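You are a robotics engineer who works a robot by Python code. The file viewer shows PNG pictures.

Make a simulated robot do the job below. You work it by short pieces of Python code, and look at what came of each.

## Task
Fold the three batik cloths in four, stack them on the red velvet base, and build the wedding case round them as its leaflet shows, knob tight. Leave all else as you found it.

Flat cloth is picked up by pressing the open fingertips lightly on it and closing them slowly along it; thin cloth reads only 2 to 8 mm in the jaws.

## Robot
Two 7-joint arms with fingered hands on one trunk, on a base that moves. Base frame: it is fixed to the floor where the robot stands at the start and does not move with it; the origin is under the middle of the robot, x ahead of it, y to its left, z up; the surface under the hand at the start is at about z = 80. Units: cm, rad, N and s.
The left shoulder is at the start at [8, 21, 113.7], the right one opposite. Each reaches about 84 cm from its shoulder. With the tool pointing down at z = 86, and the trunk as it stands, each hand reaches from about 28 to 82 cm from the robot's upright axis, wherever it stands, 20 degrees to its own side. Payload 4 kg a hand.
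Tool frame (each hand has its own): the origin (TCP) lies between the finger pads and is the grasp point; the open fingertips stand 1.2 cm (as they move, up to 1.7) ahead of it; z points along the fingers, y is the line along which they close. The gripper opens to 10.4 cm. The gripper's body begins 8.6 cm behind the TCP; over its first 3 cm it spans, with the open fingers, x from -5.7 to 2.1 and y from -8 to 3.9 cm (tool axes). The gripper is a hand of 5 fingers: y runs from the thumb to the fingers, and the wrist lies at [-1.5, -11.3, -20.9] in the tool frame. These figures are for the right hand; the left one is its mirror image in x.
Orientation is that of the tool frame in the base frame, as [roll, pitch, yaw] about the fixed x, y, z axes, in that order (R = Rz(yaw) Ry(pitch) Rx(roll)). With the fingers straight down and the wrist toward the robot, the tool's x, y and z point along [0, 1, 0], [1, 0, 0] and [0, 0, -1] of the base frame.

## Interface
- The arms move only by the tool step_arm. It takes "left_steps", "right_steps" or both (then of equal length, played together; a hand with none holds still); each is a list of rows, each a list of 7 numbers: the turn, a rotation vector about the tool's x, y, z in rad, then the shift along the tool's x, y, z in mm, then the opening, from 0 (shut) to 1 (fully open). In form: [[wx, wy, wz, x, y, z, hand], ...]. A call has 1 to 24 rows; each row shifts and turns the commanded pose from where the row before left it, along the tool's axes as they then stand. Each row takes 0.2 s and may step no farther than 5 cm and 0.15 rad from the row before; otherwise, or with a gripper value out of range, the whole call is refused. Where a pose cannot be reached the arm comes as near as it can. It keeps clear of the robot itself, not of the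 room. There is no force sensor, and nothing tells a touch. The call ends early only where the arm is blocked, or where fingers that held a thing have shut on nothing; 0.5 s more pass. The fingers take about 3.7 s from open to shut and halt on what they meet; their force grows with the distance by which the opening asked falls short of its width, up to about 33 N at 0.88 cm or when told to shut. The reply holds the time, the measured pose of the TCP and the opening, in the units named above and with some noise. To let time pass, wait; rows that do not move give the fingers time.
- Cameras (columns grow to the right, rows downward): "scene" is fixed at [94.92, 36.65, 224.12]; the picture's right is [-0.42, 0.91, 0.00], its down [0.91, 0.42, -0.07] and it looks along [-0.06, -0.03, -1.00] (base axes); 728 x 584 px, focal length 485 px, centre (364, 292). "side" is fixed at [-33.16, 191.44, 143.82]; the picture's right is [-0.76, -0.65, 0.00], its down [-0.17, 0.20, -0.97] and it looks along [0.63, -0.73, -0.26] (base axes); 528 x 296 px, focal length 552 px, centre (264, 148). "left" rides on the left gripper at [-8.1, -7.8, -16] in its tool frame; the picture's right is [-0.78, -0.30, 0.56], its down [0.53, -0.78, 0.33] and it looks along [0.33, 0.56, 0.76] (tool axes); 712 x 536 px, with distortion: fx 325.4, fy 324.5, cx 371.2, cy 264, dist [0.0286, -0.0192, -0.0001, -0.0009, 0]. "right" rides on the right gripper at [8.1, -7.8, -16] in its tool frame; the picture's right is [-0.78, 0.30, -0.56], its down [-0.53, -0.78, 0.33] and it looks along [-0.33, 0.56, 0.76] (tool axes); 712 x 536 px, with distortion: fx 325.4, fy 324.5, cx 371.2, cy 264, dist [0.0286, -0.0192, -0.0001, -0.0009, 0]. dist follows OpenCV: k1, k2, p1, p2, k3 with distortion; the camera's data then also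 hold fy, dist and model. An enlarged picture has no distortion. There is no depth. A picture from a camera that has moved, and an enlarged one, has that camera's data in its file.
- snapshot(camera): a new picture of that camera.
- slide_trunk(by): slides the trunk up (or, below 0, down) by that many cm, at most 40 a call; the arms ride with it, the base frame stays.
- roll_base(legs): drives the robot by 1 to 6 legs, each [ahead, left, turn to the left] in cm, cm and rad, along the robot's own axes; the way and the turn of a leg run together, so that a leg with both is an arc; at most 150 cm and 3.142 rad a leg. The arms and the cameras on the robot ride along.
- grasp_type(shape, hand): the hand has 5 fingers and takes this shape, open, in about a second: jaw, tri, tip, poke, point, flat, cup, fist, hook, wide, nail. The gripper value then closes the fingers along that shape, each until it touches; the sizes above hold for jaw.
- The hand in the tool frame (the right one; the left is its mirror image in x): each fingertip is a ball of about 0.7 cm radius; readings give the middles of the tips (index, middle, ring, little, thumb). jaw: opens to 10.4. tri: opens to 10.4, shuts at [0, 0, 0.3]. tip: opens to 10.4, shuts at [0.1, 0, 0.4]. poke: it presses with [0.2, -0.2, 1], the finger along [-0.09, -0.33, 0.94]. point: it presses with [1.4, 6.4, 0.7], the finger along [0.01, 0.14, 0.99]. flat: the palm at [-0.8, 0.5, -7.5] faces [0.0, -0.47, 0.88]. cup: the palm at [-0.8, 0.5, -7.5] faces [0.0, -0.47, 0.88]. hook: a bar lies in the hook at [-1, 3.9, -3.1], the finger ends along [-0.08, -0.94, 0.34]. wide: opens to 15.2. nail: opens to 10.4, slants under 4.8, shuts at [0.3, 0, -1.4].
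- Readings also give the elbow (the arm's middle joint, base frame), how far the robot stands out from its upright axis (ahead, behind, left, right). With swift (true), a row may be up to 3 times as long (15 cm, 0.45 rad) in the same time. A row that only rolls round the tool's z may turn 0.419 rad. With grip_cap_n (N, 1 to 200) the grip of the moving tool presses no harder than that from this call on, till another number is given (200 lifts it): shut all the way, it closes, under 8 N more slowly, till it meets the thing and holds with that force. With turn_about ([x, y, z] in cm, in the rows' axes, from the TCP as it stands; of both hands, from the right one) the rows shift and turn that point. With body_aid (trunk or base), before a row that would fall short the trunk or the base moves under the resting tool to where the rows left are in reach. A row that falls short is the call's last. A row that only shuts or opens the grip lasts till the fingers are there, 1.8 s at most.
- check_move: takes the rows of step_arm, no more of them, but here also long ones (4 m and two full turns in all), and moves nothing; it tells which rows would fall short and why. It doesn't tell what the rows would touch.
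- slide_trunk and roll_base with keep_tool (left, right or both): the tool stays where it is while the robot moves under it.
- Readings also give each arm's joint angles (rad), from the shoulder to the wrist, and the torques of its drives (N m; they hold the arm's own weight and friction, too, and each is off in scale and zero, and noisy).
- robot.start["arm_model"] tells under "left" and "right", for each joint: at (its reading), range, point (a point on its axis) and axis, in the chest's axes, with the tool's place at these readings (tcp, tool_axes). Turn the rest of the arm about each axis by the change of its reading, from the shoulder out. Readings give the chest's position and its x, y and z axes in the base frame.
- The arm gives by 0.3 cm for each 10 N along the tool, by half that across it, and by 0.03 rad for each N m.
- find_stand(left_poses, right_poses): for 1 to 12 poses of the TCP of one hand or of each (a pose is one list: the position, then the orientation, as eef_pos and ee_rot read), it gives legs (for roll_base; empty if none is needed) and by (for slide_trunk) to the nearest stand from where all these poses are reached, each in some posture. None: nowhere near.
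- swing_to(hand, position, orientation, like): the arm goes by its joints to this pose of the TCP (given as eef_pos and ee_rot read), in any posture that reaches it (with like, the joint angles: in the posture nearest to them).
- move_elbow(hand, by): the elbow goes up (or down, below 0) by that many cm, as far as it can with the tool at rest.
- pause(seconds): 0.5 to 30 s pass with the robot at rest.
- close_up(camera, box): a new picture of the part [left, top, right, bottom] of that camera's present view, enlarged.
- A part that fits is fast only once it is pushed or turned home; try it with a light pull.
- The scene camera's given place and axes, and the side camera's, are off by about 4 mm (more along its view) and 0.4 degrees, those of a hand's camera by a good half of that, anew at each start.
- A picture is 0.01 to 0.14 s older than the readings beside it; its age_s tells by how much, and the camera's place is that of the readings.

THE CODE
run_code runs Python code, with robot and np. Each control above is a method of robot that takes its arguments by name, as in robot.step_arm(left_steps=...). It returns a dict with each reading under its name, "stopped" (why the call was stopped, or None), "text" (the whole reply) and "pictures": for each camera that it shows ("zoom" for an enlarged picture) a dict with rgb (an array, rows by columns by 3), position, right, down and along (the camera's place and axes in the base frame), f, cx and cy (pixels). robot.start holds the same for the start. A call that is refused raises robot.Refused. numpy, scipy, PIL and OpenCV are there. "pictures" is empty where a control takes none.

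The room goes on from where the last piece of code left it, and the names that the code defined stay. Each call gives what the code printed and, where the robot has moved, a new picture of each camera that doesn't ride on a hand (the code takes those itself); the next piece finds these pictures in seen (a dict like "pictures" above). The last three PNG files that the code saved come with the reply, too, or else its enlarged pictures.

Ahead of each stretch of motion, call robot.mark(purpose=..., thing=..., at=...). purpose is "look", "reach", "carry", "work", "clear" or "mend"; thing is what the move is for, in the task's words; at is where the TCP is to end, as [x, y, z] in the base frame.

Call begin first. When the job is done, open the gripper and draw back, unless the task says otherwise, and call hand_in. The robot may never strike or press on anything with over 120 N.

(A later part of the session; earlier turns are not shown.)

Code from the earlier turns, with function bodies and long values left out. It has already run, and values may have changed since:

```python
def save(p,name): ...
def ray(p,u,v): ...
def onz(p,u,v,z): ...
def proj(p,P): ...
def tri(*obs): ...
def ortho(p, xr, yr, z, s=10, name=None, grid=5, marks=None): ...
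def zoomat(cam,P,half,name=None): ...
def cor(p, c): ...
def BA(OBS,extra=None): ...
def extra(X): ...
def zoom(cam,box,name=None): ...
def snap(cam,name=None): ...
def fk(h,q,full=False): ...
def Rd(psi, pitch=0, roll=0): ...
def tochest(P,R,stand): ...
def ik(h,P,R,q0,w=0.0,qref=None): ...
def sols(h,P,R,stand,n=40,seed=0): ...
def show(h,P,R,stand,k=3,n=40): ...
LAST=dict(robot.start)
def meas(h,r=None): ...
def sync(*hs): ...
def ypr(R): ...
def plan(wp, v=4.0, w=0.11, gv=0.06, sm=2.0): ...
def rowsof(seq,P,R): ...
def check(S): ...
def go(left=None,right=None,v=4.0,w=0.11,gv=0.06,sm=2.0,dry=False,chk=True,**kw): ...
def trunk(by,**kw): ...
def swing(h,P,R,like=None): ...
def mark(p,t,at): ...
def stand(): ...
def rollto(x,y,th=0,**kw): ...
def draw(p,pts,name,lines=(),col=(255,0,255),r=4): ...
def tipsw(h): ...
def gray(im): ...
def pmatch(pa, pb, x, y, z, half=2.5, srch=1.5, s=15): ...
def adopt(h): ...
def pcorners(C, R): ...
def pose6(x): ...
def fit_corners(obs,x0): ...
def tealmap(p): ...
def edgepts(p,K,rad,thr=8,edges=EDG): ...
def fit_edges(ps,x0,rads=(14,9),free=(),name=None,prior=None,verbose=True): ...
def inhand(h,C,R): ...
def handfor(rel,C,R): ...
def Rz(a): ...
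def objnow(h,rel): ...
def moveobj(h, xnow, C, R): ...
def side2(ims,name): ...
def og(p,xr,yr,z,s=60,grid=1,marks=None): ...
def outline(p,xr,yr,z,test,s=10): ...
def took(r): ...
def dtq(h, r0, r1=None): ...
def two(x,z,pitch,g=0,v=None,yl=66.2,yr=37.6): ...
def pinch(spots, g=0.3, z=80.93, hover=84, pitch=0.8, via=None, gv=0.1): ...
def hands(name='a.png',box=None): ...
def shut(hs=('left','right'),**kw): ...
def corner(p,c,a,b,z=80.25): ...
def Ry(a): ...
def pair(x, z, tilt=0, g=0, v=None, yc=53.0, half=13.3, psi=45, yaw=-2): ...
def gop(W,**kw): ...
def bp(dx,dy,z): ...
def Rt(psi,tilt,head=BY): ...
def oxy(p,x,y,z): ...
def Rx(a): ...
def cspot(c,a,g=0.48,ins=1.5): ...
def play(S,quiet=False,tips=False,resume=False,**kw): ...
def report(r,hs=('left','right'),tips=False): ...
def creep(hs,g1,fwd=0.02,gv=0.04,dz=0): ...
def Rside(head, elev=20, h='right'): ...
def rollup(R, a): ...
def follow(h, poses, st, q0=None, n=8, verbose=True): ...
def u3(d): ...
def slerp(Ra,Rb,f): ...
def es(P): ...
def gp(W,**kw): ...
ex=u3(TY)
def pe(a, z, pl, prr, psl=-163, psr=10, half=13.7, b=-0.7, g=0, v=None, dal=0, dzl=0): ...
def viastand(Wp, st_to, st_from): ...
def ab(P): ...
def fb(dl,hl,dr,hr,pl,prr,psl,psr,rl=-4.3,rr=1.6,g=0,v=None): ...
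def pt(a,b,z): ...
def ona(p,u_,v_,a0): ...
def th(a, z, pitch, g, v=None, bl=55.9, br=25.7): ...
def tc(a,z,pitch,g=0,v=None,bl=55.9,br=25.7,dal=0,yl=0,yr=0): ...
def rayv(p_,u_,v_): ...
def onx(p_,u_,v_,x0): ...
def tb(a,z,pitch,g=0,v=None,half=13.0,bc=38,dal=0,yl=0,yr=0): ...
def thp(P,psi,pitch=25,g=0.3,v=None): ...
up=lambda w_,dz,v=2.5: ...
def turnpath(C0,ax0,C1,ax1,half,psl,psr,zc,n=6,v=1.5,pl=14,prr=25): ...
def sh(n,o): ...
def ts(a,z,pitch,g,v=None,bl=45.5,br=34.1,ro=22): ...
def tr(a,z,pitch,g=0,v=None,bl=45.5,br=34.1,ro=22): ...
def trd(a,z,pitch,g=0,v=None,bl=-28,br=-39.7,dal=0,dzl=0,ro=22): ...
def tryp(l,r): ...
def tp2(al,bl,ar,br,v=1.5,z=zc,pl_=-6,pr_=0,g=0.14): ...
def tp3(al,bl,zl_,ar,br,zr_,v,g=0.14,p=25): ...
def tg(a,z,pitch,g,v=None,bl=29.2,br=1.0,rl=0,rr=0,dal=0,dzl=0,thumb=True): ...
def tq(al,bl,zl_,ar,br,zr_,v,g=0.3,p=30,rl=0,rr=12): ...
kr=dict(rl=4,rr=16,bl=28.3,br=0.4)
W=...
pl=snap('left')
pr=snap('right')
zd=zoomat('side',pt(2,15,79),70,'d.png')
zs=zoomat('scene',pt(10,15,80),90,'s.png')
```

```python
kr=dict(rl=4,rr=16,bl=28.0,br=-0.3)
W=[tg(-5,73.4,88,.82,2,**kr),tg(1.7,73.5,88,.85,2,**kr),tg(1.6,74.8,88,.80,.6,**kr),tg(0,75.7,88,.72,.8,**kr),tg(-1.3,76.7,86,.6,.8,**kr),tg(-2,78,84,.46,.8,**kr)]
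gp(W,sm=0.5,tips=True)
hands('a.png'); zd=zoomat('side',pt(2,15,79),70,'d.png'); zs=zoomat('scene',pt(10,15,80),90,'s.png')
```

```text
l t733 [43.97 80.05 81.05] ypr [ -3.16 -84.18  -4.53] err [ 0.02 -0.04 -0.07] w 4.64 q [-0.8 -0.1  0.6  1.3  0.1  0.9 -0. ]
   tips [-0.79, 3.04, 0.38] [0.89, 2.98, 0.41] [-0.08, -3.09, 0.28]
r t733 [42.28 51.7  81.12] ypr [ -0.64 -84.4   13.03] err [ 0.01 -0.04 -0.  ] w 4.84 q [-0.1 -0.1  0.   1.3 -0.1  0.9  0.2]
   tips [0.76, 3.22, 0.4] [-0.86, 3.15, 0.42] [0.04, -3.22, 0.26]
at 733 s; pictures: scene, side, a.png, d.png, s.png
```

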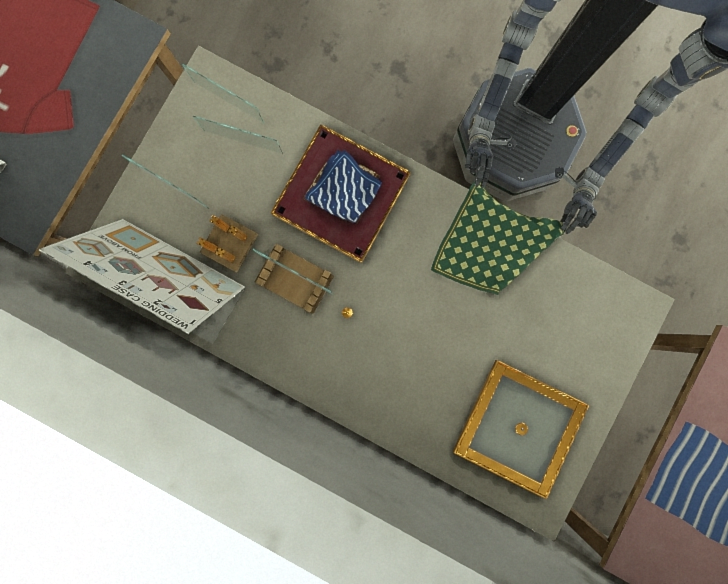

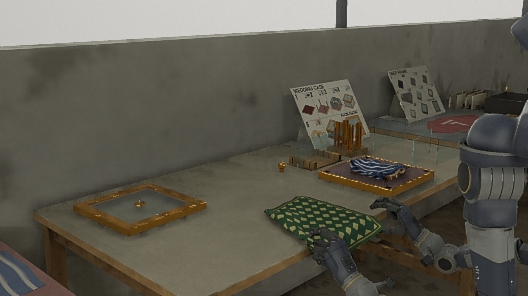

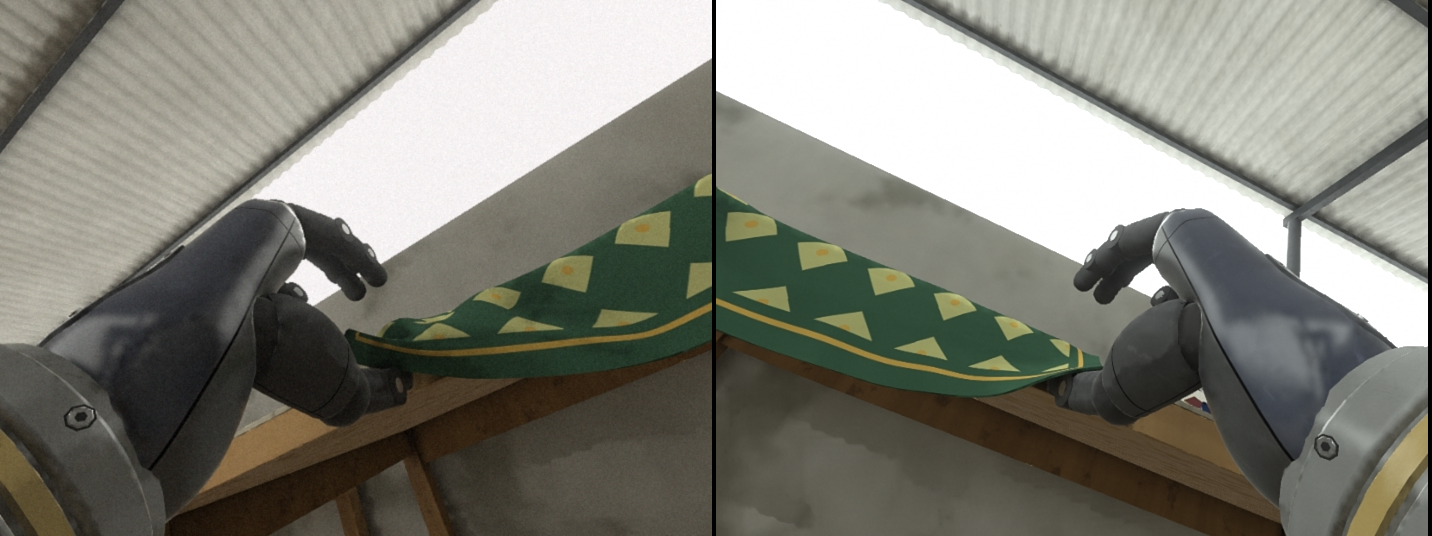

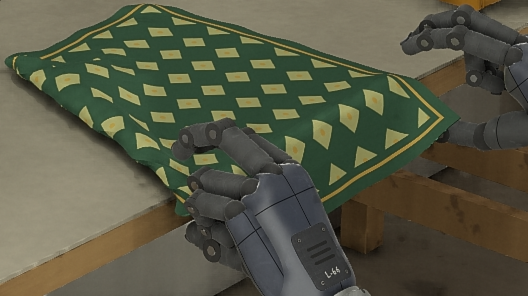

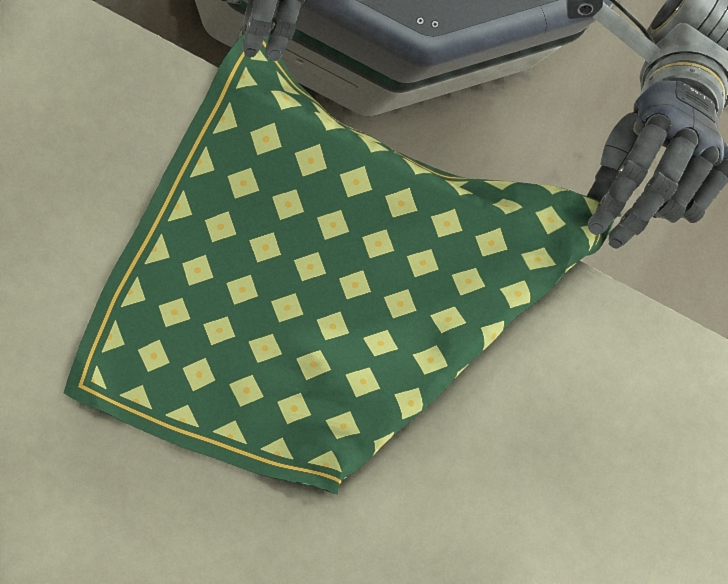

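```python
gp([tg(-2.3,79.6,80,0,.5,**kr)],sm=0,tips=True)
shut(grip_cap_n=10)
hands('a.png'); zs=zoomat('scene',pt(3,15,80),80,'s.png')
```

```text
l t736 [43.48 80.13 80.35] ypr [ -3.04 -80.27  -4.75] err [ 0.02  0.01 -0.01] w 0.0 q [-0.8 -0.2  0.6  1.4  0.2  0.9 -0.1]
   tips [-0.98, 0.3, 0.38] [0.8, 0.54, 0.39] [0.1, -0.87, 0.46]
r t736 [41.83 51.7  80.38] ypr [ -3.55 -80.11  15.87] err [ 0.06 -0.07  0.02] w 0.0 q [-0.1 -0.1  0.   1.3 -0.1  0.9  0.2]
   tips [0.94, 0.36, 0.49] [-0.87, 0.33, 0.49] [-0.06, -0.89, 0.41]
l t736 [43.49 80.11 80.35] ypr [ -3.32 -80.39  -4.47] err [ 0.03 -0.01 -0.01] w 0.0 q [-0.8 -0.2  0.6  1.4  0.2  0.9 -0.1]
   tips [-1.03, 0.24, 0.43] [0.75, 0.35, 0.52] [0.15, -0.87, 0.46]
r t736 [41.83 51.7  80.38] ypr [ -3.55 -80.11  15.87] err [ 0.06 -0.07  0.02] w 0.0 q [-0.1 -0.1  0.   1.3 -0.1  0.9  0.2]
   tips [0.87, 0.05, 0.42] [-0.99, 0.26, 0.52] [-0.11, -0.86, 0.37]
at 737 s; pictures: scene, side, a.png, s.png
```

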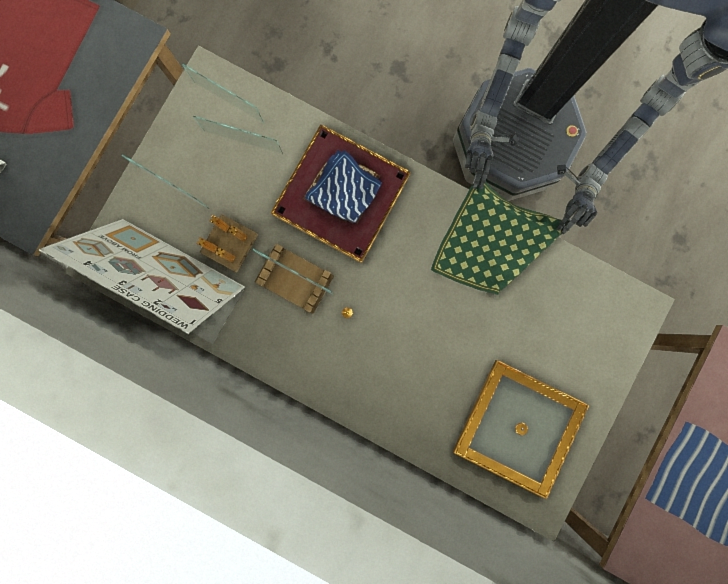

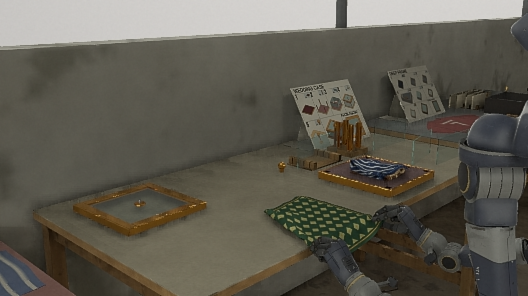

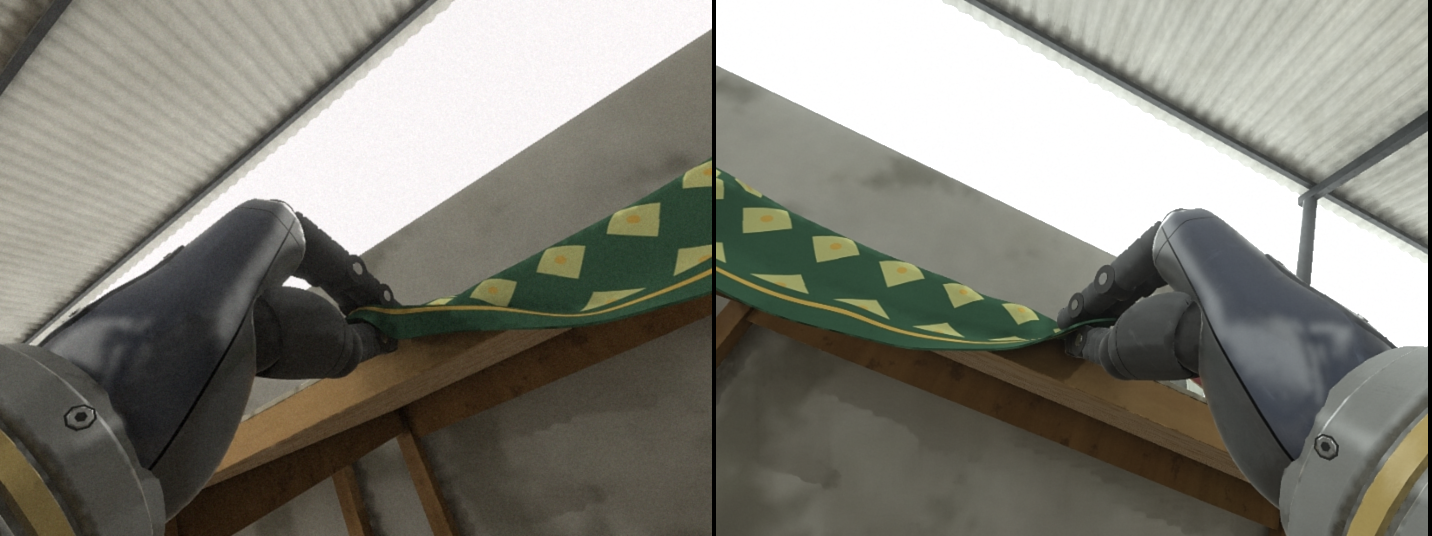

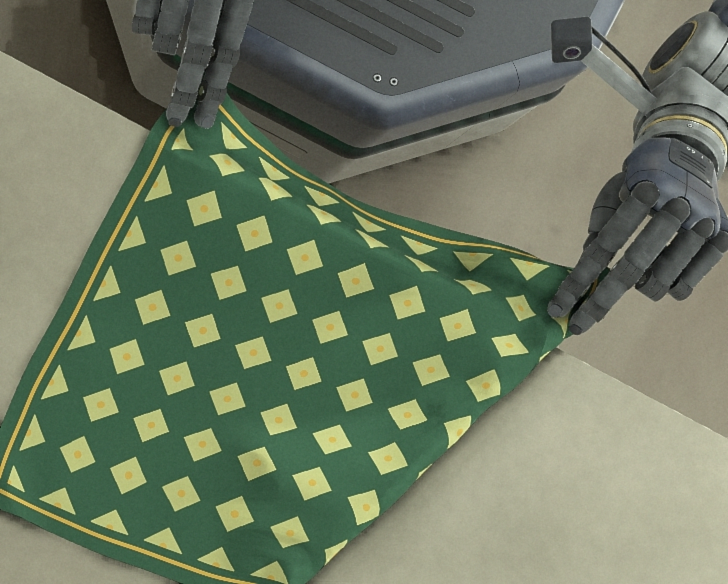

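```python
kr=dict(rl=4,rr=16,bl=28.4,br=-0.7,thumb=False)
W=[tg(0,84.5,64,0,2,**kr),tg(3,90,48,0,2.5,**kr),tg(4,98,34,0,3,**kr),tg(0,105,24,0,3,**kr)]
assert tryp([w_[0] for w_ in W],[w_[1] for w_ in W])
for i,h in enumerate(['left','right']): follow(h,[w_[i][:2] for w_ in W],stand(),n=20)
```

```text
13 True every row is in reach
l [45.9 80.3 84.5] err 0.00 margin 0.86 (j4) [-0.7 -0.2  0.6  1.7  0.4  0.2 -0.3]
l [48.9 80.2 90. ] err 0.00 margin 0.65 (j4) [-0.2  0.1  0.2  1.9  0.1 -0.5 -0.1]
l [49.9 80.1 98. ] err 0.00 margin 0.61 (j4) [-0.2  0.5  0.2  2.   0.  -1.2 -0.1]
l [ 45.9  80.3 105. ] err 0.00 margin 0.23 (j6) [-0.2  0.9  0.2  2.  -0.1 -1.8 -0.1]
r [44.2 51.3 84.5] err 0.00 margin 0.90 (j4) [-0.2 -0.1  0.1  1.7 -0.4  0.2  0.5]
r [47.2 51.1 90. ] err 6.87 margin 0.00 (j1) [-1.9 -0.5  1.6  1.9 -0.3 -0.5  1. ]
r [48.2 51.1 98. ] err 16.78 margin 0.00 (j1) [-1.9 -1.2  1.7  2.   0.3 -1.   1.3]
r [ 44.2  51.3 105. ] err 17.58 margin 0.00 (j1) [-1.9 -1.2  2.   2.1  0.7 -1.3  1.2]
at 737 s; pictures: scene, side
```

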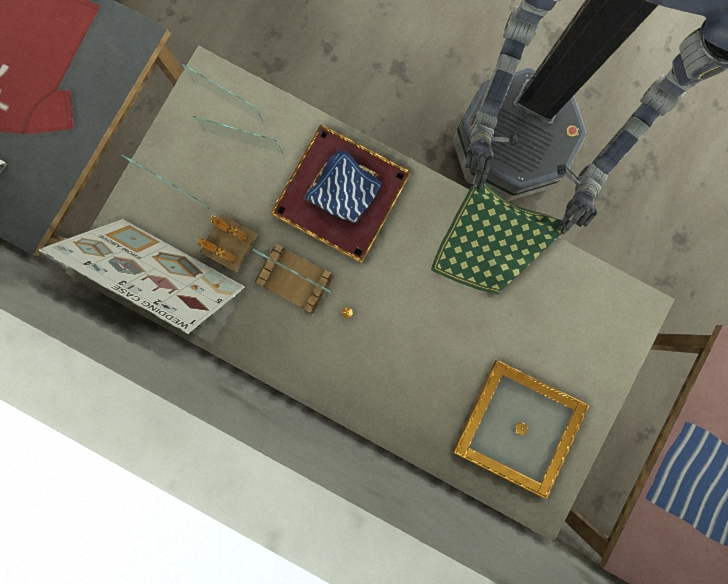

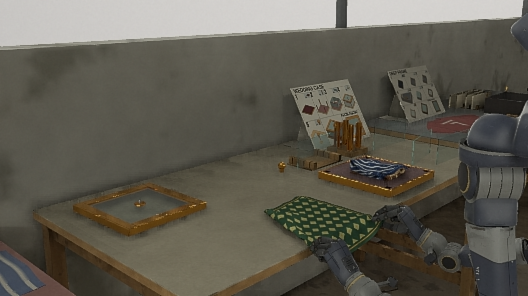

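```python
for rr in [18,20,22]:
    kx=dict(kr); kx['rr']=rr
    W=[tg(0,84.5,64,0,2,**kx),tg(3,90,48,0,2.5,**kx),tg(4,98,34,0,3,**kr),tg(0,105,26,0,3,**kr)]
    print(rr); follow('right',[w_[1][:2] for w_ in W],stand(),n=20)
```

```text
18
r [44.2 51.3 84.5] err 0.00 margin 0.91 (j4) [-0.3 -0.1  0.2  1.7 -0.5  0.3  0.7]
r [47.2 51.1 90. ] err 0.00 margin 0.11 (j7) [-0.6  0.1  0.6  1.9 -2.7  0.5  2.9]
r [48.2 51.1 98. ] err 4.23 margin 0.00 (j5) [-0.5  0.5  0.5  1.9 -2.9  1.2  3. ]
r [ 44.2  51.3 105. ] err 5.45 margin 0.00 (j5) [-0.3  0.8  0.3  2.  -2.9  1.7  3. ]
20
r [44.2 51.3 84.5] err 0.00 margin 0.92 (j4) [-0.3 -0.1  0.2  1.6 -0.6  0.3  0.8]
r [47.2 51.1 90. ] err 0.00 margin 0.17 (j7) [-0.5  0.1  0.5  1.9 -2.6  0.5  2.8]
r [48.2 51.1 98. ] err 4.23 margin 0.00 (j5) [-0.5  0.5  0.5  1.9 -2.9  1.2  3. ]
r [ 44.2  51.3 105. ] err 5.45 margin 0.00 (j5) [-0.3  0.8  0.3  2.  -2.9  1.7  3. ]
22
r [44.2 51.3 84.5] err 0.00 margin 0.93 (j4) [-0.3 -0.1  0.2  1.6 -0.8  0.4  1. ]
r [47.2 51.1 90. ] err 0.00 margin 0.23 (j7) [-0.4  0.1  0.4  1.8 -2.5  0.5  2.8]
r [48.2 51.1 98. ] err 4.23 margin 0.00 (j5) [-0.5  0.5  0.5  1.9 -2.9  1.2  3. ]
r [ 44.2  51.3 105. ] err 5.45 margin 0.00 (j5) [-0.3  0.8  0.3  2.  -2.9  1.7  3. ]
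at 737 s; pictures: none, as the robot has not moved
```

```python
for rr in [9,11,13,14.5]:
    kx=dict(kr); kx['rr']=rr
    W=[tg(0,84.5,64,0,2,**kx),tg(3,90,48,0,2.5,**kx),tg(4,98,34,0,3,**kr),tg(0,105,26,0,3,**kr)]
    print(rr); follow('right',[w_[1][:2] for w_ in W],stand(),n=20)
```

```text
9
r [44.2 51.3 84.5] err 0.00 margin 0.88 (j4) [ 0.  -0.1 -0.2  1.7  0.3  0.2 -0.2]
r [47.2 51.1 90. ] err 0.00 margin 0.09 (j1) [ 1.8 -0.4 -1.7  1.9  0.2 -0.5 -0.5]
r [48.2 51.1 98. ] err 10.54 margin 0.00 (j1) [ 1.9 -1.2 -1.7  2.  -0.1 -1.2 -0.9]
r [ 44.2  51.3 105. ] err 13.03 margin 0.00 (j1) [ 1.9 -1.2 -2.   2.1 -0.5 -1.5 -0.7]
11
r [44.2 51.3 84.5] err 0.00 margin 0.88 (j4) [-0.1 -0.1 -0.1  1.7  0.1  0.2 -0. ]
r [47.2 51.1 90. ] err 0.00 margin 0.68 (j4) [ 0.4  0.1 -0.6  1.9 -0.1 -0.5  0.3]
r [48.2 51.1 98. ] err 0.00 margin 0.64 (j4) [ 0.4  0.6 -0.6  1.9  0.2 -1.1  0.4]
r [ 44.2  51.3 105. ] err 0.00 margin 0.42 (j6) [ 0.3  0.9 -0.5  2.   0.4 -1.6  0.5]
13
r [44.2 51.3 84.5] err 0.00 margin 0.89 (j4) [-0.1 -0.1 -0.   1.7 -0.1  0.2  0.2]
r [47.2 51.1 90. ] err 0.00 margin 0.69 (j4) [-0.9  0.1  0.8  1.9  0.2 -0.5 -0.1]
r [48.2 51.1 98. ] err 0.00 margin 0.64 (j4) [-0.7  0.6  0.7  1.9  0.  -1.2 -0.2]
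r [ 44.2  51.3 105. ] err 0.00 margin 0.34 (j6) [-0.6  0.9  0.6  2.  -0.2 -1.7 -0.2]
14.5
r [44.2 51.3 84.5] err 0.00 margin 0.89 (j4) [-0.2 -0.1  0.1  1.7 -0.2  0.2  0.4]
r [47.2 51.1 90. ] err 7.47 margin 0.00 (j1) [-1.9 -0.5  1.6  1.9 -0.4 -0.5  1. ]
r [48.2 51.1 98. ] err 16.78 margin 0.00 (j1) [-1.9 -1.2  1.7  2.   0.3 -1.   1.3]
r [ 44.2  51.3 105. ] err 17.30 margin 0.00 (j1) [-1.9 -1.2  2.   2.1  0.7 -1.3  1.2]
at 737 s; pictures: none, as the robot has not moved
```

```python
kx=dict(kr); kx['rr']=11.5; kr['rr']=14
W=[tg(0,84.5,64,0,2,**kx),tg(3,90,48,0,2.5,**kx),tg(4,98,34,0,3,**kr),tg(0,105,26,0,3,**kr)]
assert tryp([w_[0] for w_ in W],[w_[1] for w_ in W])
mark('work','green batik cloth',pt(0,14,115))
gp(W,tips=True); trunk(10)
hands('a.png'); zd=zoomat('side',pt(0,15,98),150,'d.png'); zs=zoomat('scene',pt(0,15,100),110,'s.png')
print(LAST['left_elbow'],LAST['right_elbow'])
```

```text
13 True every row is in reach
l t740 [ 45.9   80.37 104.98] ypr [ -3.69 -26.11  -3.83] err [-0.03  0.02 -0.02] w 0.0 q [-0.3  0.9  0.3  2.  -0.1 -1.7 -0.2]
   tips [-1.03, 0.24, 0.43] [0.82, 0.42, 0.5] [0.12, -0.67, 0.39]
r t740 [ 44.13  51.33 105.06] ypr [ -3.59 -26.12  13.81] err [-0.06  0.03  0.06] w 0.0 q [ 0.1  0.8 -0.3  2.   0.2 -1.7  0.4]
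   tips [0.87, 0.05, 0.42] [-0.99, 0.26, 0.52] [-0.18, -0.71, 0.4]
chest [-9.66, 65.31, 121.05] None
[19.4, 78.5, 100.1] [17.31, 40.1, 99.4]
at 744 s; pictures: scene, side, a.png, d.png, s.png
```

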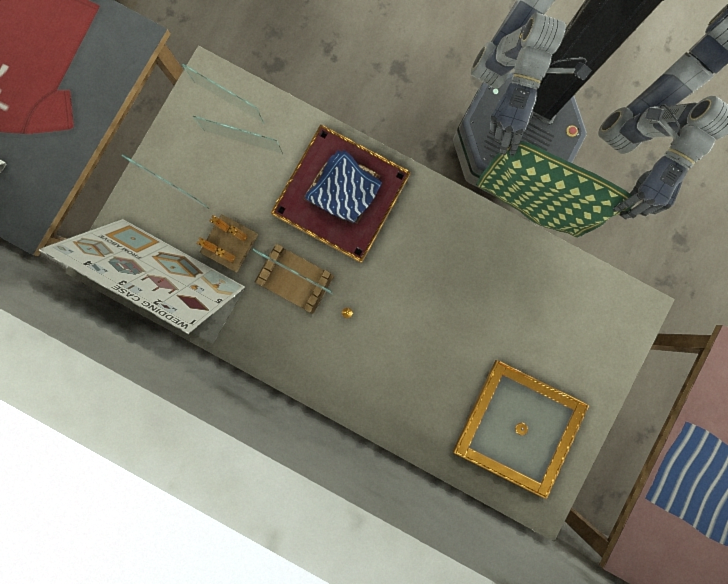

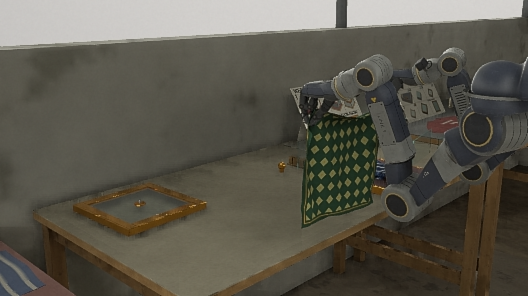

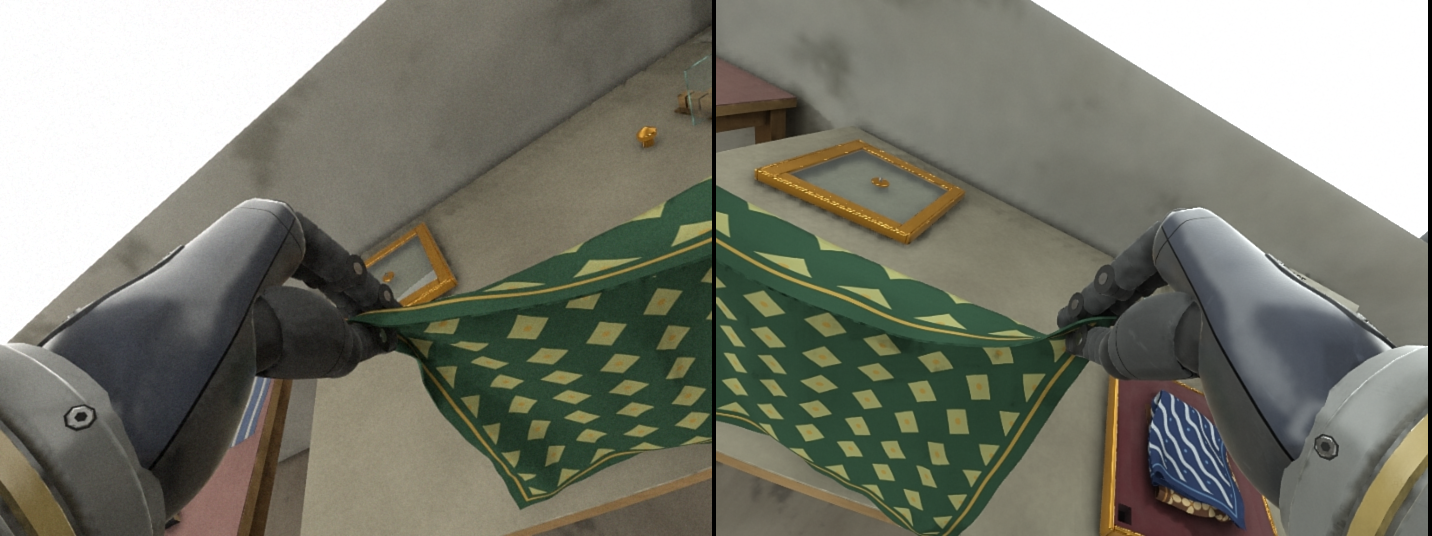

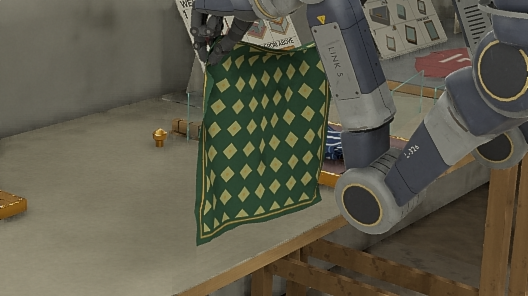

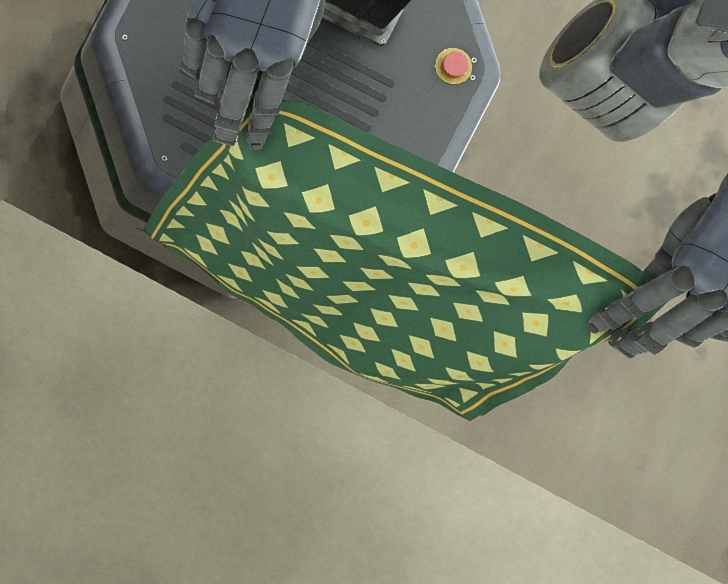

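```python
kr=dict(rl=4,rr=14,bl=28.6,br=-0.7,thumb=False)
W=[tg(-5,111,22,0,2.5,**kr),tg(-5,90,18,0,3.5,**kr),tg(-1,86.5,18,0,2.5,**kr),tg(6,86,18,0,2.5,**kr),tg(19,86,22,0,2.5,**kr)]
assert tryp([w_[0] for w_ in W],[w_[1] for w_ in W])
for i,h in enumerate(['left','right']): follow(h,[w_[i][:2] for w_ in W],stand(),n=20)
gp(W,tips=True)
hands('a.png'); zd=zoomat('side',pt(5,15,80),100,'d.png'); zs=zoomat('scene',pt(8,15,80),100,'s.png')
print(LAST['left_elbow'],LAST['right_elbow'])
```

```text
21 True every row is in reach
l [ 40.9  80.8 111. ] err 0.00 margin 0.17 (j6) [-0.3  0.7  0.3  2.2 -0.1 -1.8 -0.2]
l [40.9 80.8 90. ] err 0.00 margin 0.56 (j4) [-0.4  0.   0.4  2.   0.1 -1.1 -0. ]
l [44.9 80.6 86.5] err 0.00 margin 0.76 (j4) [-0.4  0.1  0.4  1.8  0.1 -0.9 -0.1]
l [51.9 80.2 86. ] err 0.00 margin 1.03 (j4) [-0.3  0.3  0.4  1.5  0.1 -0.9 -0.2]
l [64.9 79.4 86. ] err 0.00 margin 0.90 (j4) [-0.2  0.7  0.4  0.9  0.  -0.6 -0.3]
r [ 39.2  51.6 111. ] err 0.00 margin 0.26 (j6) [ 0.1  0.7 -0.3  2.2  0.2 -1.8  0.4]
r [39.2 51.6 90. ] err 0.00 margin 0.59 (j4) [ 0.2  0.  -0.3  2.   0.1 -1.   0.2]
r [43.2 51.4 86.5] err 0.00 margin 0.79 (j4) [ 0.2  0.1 -0.3  1.8  0.1 -0.9  0.2]
r [50.2 50.9 86. ] err 0.00 margin 1.06 (j4) [ 0.2  0.3 -0.3  1.5  0.2 -0.8  0.2]
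r [63.2 50.2 86. ] err 0.00 margin 0.86 (j4) [ 0.1  0.7 -0.3  0.9  0.3 -0.5  0.2]
l t750 [64.92 79.25 86.04] ypr [ -3.41 -21.99  -4.02] err [ 0.02 -0.17  0.04] w 0.0 q [-0.2  0.7  0.4  1.   0.  -0.6 -0.3]
   tips [-1.03, 0.24, 0.43] [0.82, 0.42, 0.5] [0.12, -0.67, 0.39]
r t750 [63.15 50.23 86.15] ypr [ -3.09 -21.83  14.09] err [-0.01  0.06  0.15] w 0.0 q [ 0.1  0.7 -0.3  0.9  0.3 -0.6  0.2]
   tips [0.87, 0.05, 0.42] [-0.99, 0.26, 0.52] [-0.18, -0.71, 0.4]
[16.8, 80.5, 97.3] [14.9, 40.6, 97.3]
at 752 s; pictures: scene, side, a.png, d.png, s.png
```

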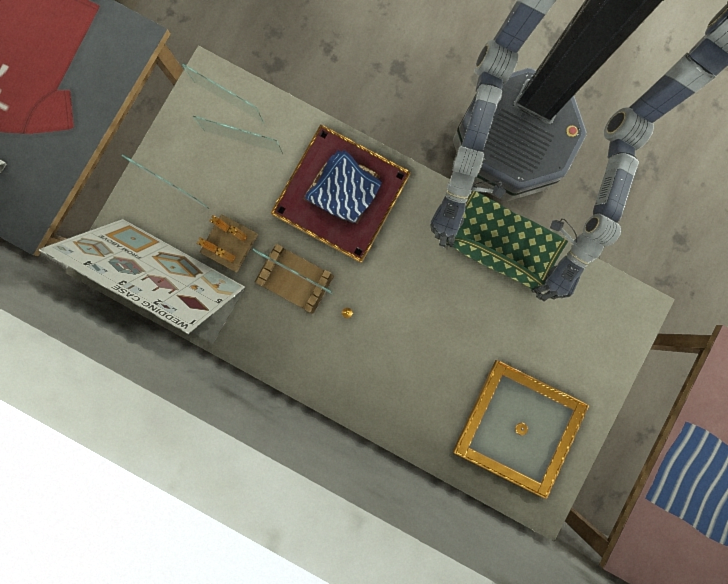

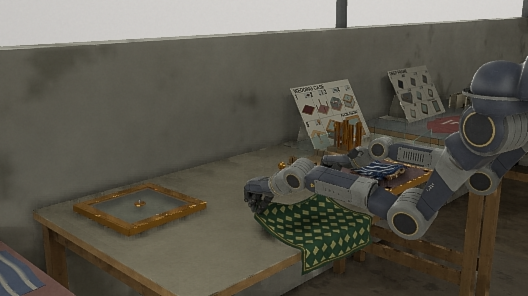

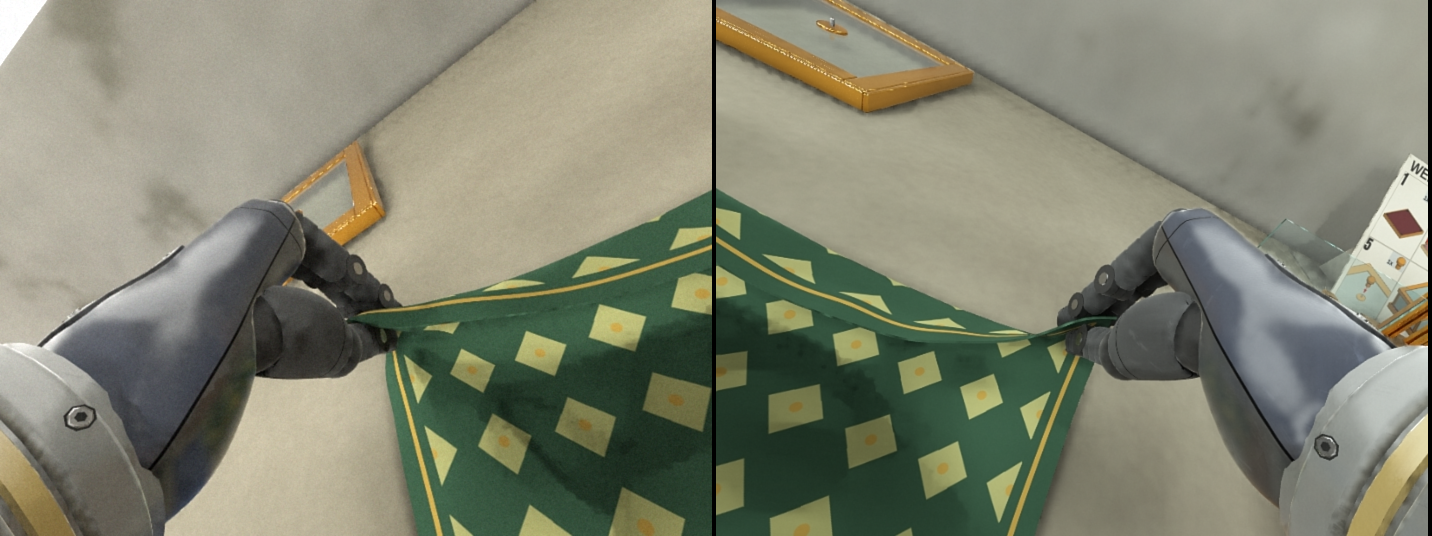

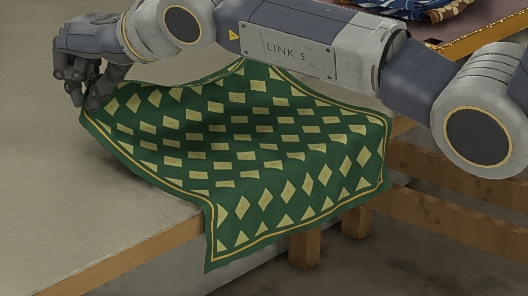

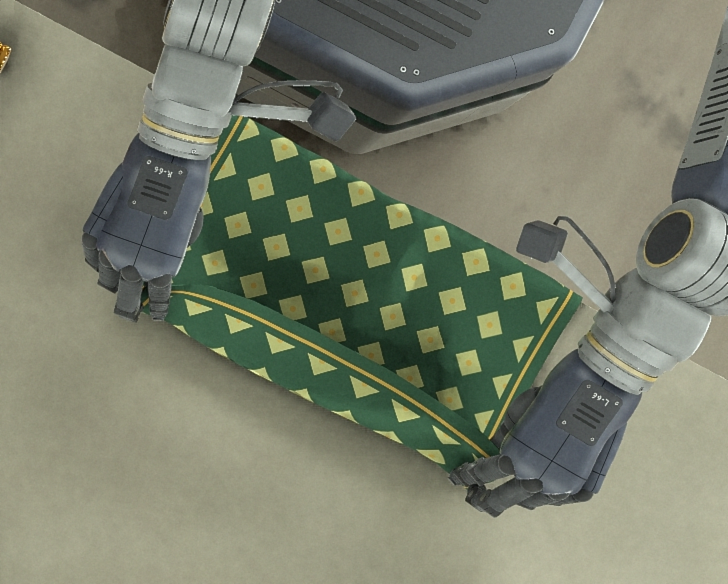

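```python
st=stand(); T_=np.array([st[0],st[1],0])+11.5*ex
rollto(T_[0],T_[1],st[2])
print(ab(meas('left')[0]),ab(meas('right')[0]))
hands('a.png'); zd=zoomat('side',pt(15,15,80),100,'d.png'); zs=zoomat('scene',pt(16,15,80),100,'s.png')
```

```text
base [  1.6   64.61  -3.2  121.06] None
[30.5 28.4 86.1] [30.5 -0.5 86.2]
at 754 s; pictures: scene, side, a.png, d.png, s.png
```

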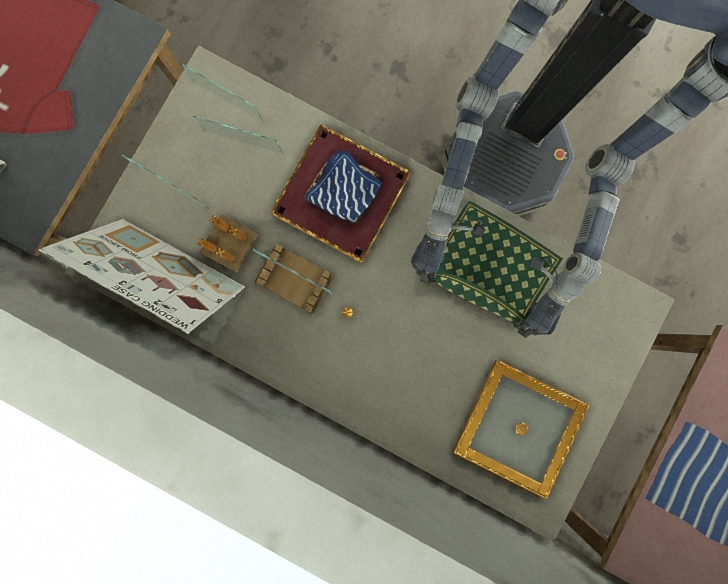

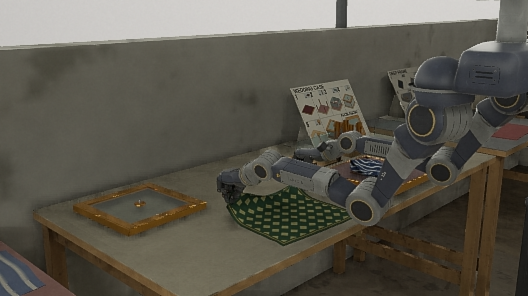

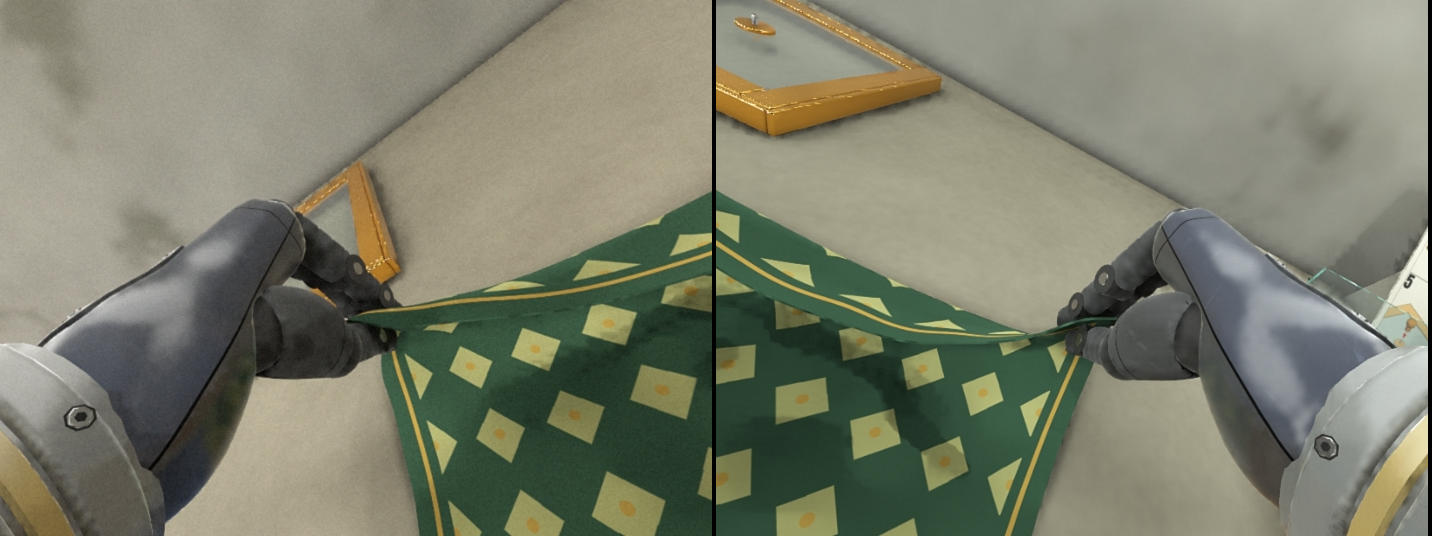

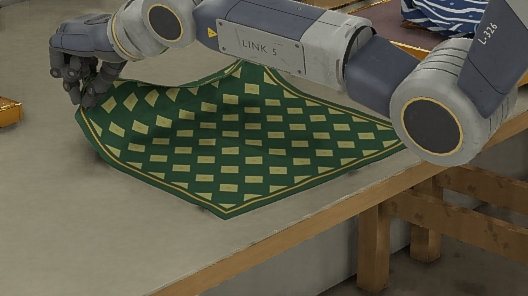

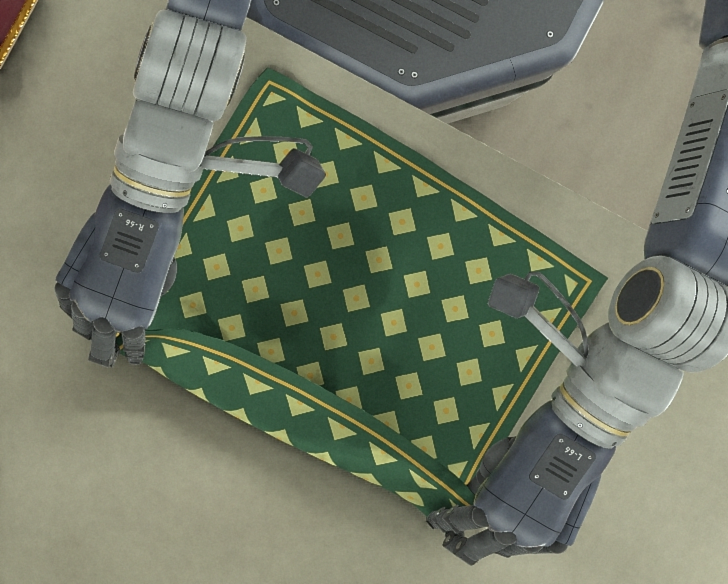

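```python
TR=ab(onz(zs,266,66,80.25)); TL=ab(onz(zs,608,279,80.25)); print(TR,TL)
def tf(a,z,pitch,g=0,v=1.8,f=1,rl=4,rr=14):
    bl=28.4+(TL[1]-2.3-28.4)*f; br=-0.5+(TR[1]+2.3+0.5)*f
    return tg(a,z,pitch,g,v,bl=bl,br=br,rl=rl,rr=rr,dal=(TL[0]-TR[0])*f,thumb=False)
for rr in [10,14,17]:
    W=[tf(27,85.6,30,f=.1),tf(20,85.2,40,f=.4,rr=rr),tf(TR[0]+7,85,44,f=.9,rr=rr),tf(TR[0]+2.5,82.5,44,rr=rr),tf(TR[0]-4,84,44,.2,rr=rr)]
    follow('right',[w_[1][:2] for w_ in W],stand(),n=20)
follow('left',[w_[0][:2] for w_ in W],stand(),n=20);
```

```text
[ 3.1 -0.9 80.2] [ 5.4 32.3 80.2]
r [71.2 50.1 85.6] err 0.00 margin 1.07 (j4) [ 0.1  0.5 -0.3  1.1  0.2 -0.4  0.2]
r [64.2 51.1 85.2] err 0.00 margin 1.19 (j4) [-0.   0.2 -0.2  1.4 -0.2 -0.2  0.4]
r [54.4 52.6 85. ] err 0.00 margin 0.92 (j4) [-0.1 -0.1 -0.2  1.6 -1.  -0.1  1.1]
r [49.9 53.1 82.5] err 0.00 margin 0.87 (j2) [-0.  -0.3 -0.2  1.7 -1.9 -0.1  2. ]
r [43.4 53.5 84. ] err 0.00 margin 0.65 (j2) [-0.2 -0.5 -0.2  1.8 -2.  -0.2  2.1]
r [71.2 50.1 85.6] err 0.00 margin 1.07 (j4) [ 0.1  0.5 -0.3  1.1  0.2 -0.4  0.2]
r [64.2 51.1 85.2] err 0.00 margin 1.20 (j4) [ 0.1  0.2 -0.3  1.4  0.1 -0.2  0.1]
r [54.4 52.6 85. ] err 0.00 margin 0.93 (j4) [ 0.1 -0.1 -0.3  1.6  0.2 -0.1 -0. ]
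r [49.9 53.1 82.5] err 0.00 margin 0.86 (j2) [ 0.  -0.3 -0.2  1.7  0.2  0.1 -0. ]
r [43.4 53.5 84. ] err 0.00 margin 0.63 (j2) [-0.  -0.5 -0.2  1.8  0.1  0.1 -0.1]
r [71.2 50.1 85.6] err 0.00 margin 1.07 (j4) [ 0.1  0.5 -0.3  1.1  0.2 -0.4  0.2]
r [64.2 51.1 85.2] err 0.00 margin 1.21 (j4) [ 0.3  0.2 -0.5  1.4  0.4 -0.2 -0. ]
r [54.4 52.6 85. ] err 0.00 margin 0.94 (j4) [ 0.3 -0.2 -0.4  1.6  1.1 -0.1 -1. ]
r [49.9 53.1 82.5] err 0.00 margin 0.83 (j2) [ 0.4 -0.3 -0.4  1.6  1.9 -0.2 -1.8]
r [43.4 53.5 84. ] err 0.00 margin 0.58 (j2) [ 0.4 -0.6 -0.3  1.8  1.9 -0.3 -1.9]
l [73.1 78.9 85.6] err 0.00 margin 1.11 (j4) [-0.2  0.5  0.4  1.1  0.2 -0.5 -0.3]
l [66.8 79.7 85.2] err 0.00 margin 1.19 (j4) [-0.2  0.2  0.3  1.4  0.4 -0.3 -0.5]
l [58.2 81.1 85. ] err 0.00 margin 0.94 (j4) [-0.3 -0.1  0.3  1.6  0.7 -0.1 -0.6]
l [53.9 81.5 82.5] err 0.00 margin 0.87 (j2) [-0.5 -0.3  0.4  1.7  0.9  0.  -0.7]
l [47.4 81.9 84. ] err 0.00 margin 0.64 (j2) [-0.4 -0.5  0.3  1.8  0.9  0.1 -0.7]
at 754 s; pictures: none, as the robot has not moved
```

```python
W=[tf(27,85.6,30,f=.15),tf(20,85.2,40,f=.45),tf(TR[0]+5,84.8,44,f=.97)]
assert tryp([w_[0] for w_ in W],[w_[1] for w_ in W])
gp(W,sm=1)
hands('a.png'); zd=zoomat('side',pt(12,15,80),100,'d.png'); zs=zoomat('scene',pt(12,15,80),100,'s.png')
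```

```text
15 True every row is in reach
l t757 [56.33 81.35 84.79] ypr [ -3.47 -43.91  -3.9 ] err [-0.    0.07 -0.01] w 0.0 q [-0.3 -0.2  0.3  1.7  0.7 -0.1 -0.6]
r t757 [52.39 52.85 84.8 ] ypr [ -3.31 -43.73  14.1 ] err [-0.01 -0.01  0.  ] w 0.0 q [ 0.  -0.2 -0.2  1.7  0.1 -0.1  0.1]
at 757 s; pictures: scene, side, a.png, d.png, s.png
```

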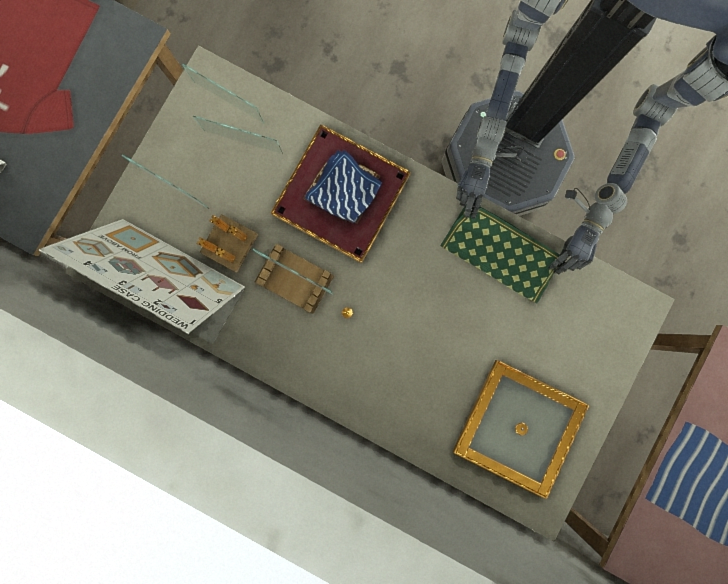

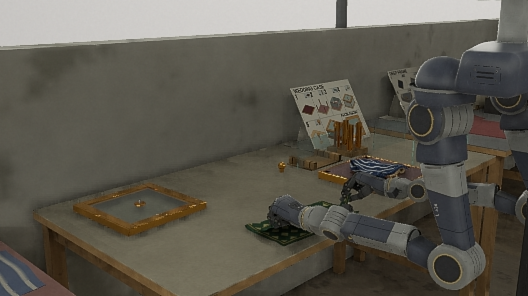

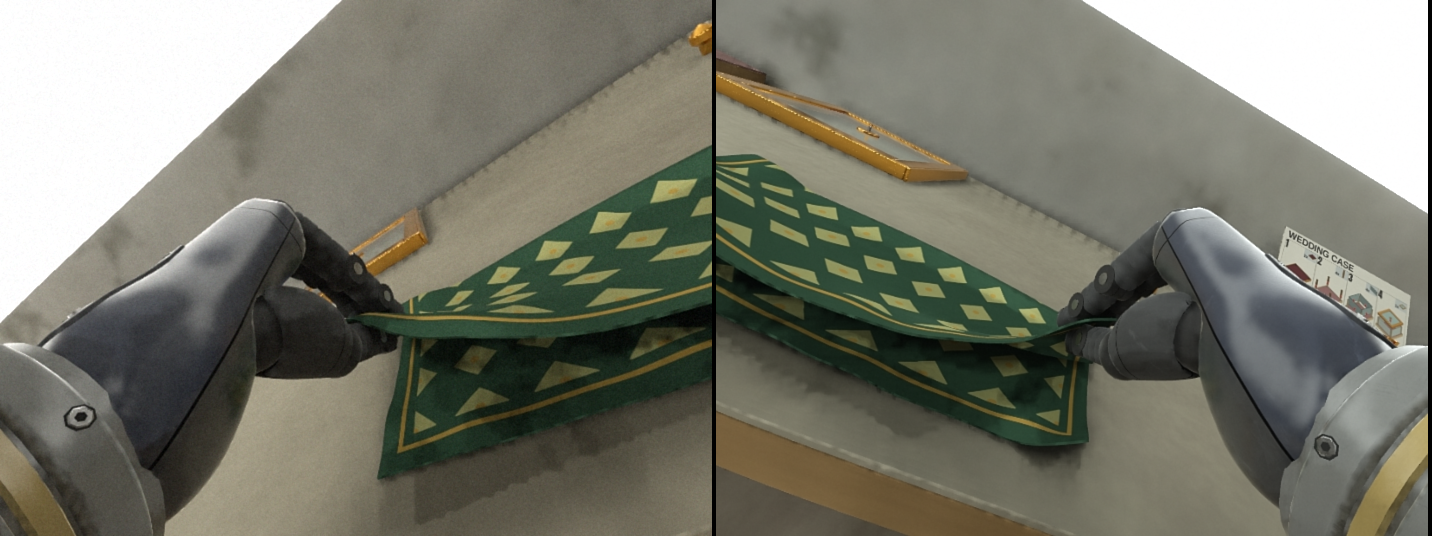

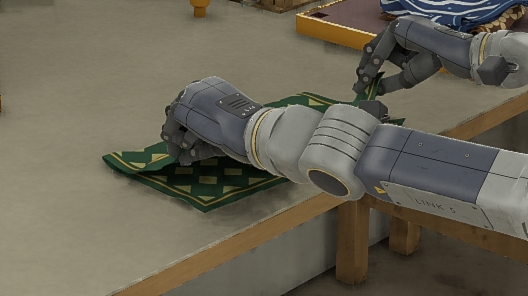

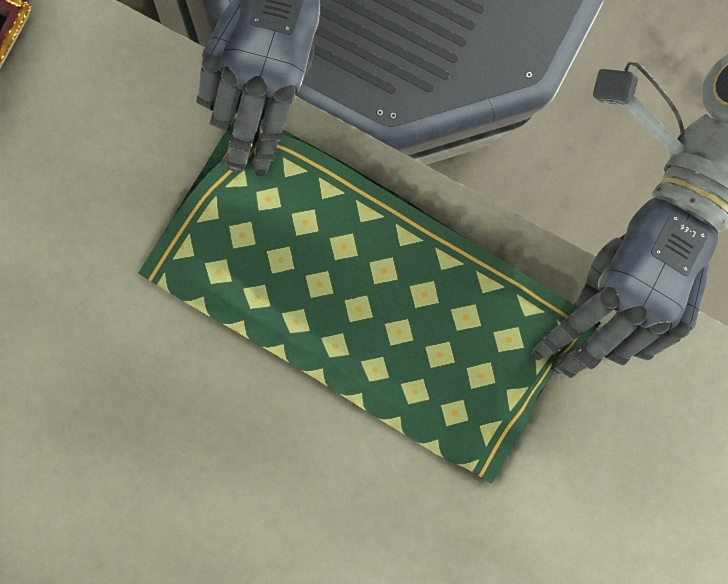

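```python
pl=snap('left'); pr=snap('right')
print('tailL',np.round(ab(onz(pl,378,478,80.25)),1),'tailR',np.round(ab(onz(pr,371,444,80.3)),1))
sh('tri L1',[(pl,520,313),(zs,530,302)]); sh('tri L2',[(pl,620,301),(zs,490,279)])
sh('tri R1',[(pr,222,327),(zs,296,164)])
for n,u,v,z in [('edge R',290,135,85.5),('edge mid',430,228,83.3),('edge L',578,305,85.5),('fold R',138,272,81),('fold L',492,483,81)]: print(n,np.round(ab(onz(zs,u,v,z)),1))
print(ab(meas('left')[0]),ab(meas('right')[0]))
```

```text
tailL [ 4.8 32.2 80.2] tailR [ 4.7 -1.4 80.3]
tri L1 [52.9  76.23 83.65] [ 7.2 24.7 83.7] [1.78, 1.78]
tri L2 [51.91 72.97 82.77] [ 6.4 21.4 82.8] [1.73, 1.73]
tri R1 [50.33 58.16 82.41] [ 5.7  6.5 82.4] [1.65, 1.65]
edge R [ 5.1  3.  85.5]
edge mid [ 5.7 16.7 83.3]
edge L [ 6.3 29.5 85.5]
fold R [19.7 -2.2 81. ]
fold L [21.2 31.3 81. ]
[10.3 30.  84.8] [ 8.1  1.3 84.8]
at 757 s; pictures: none, as the robot has not moved
```

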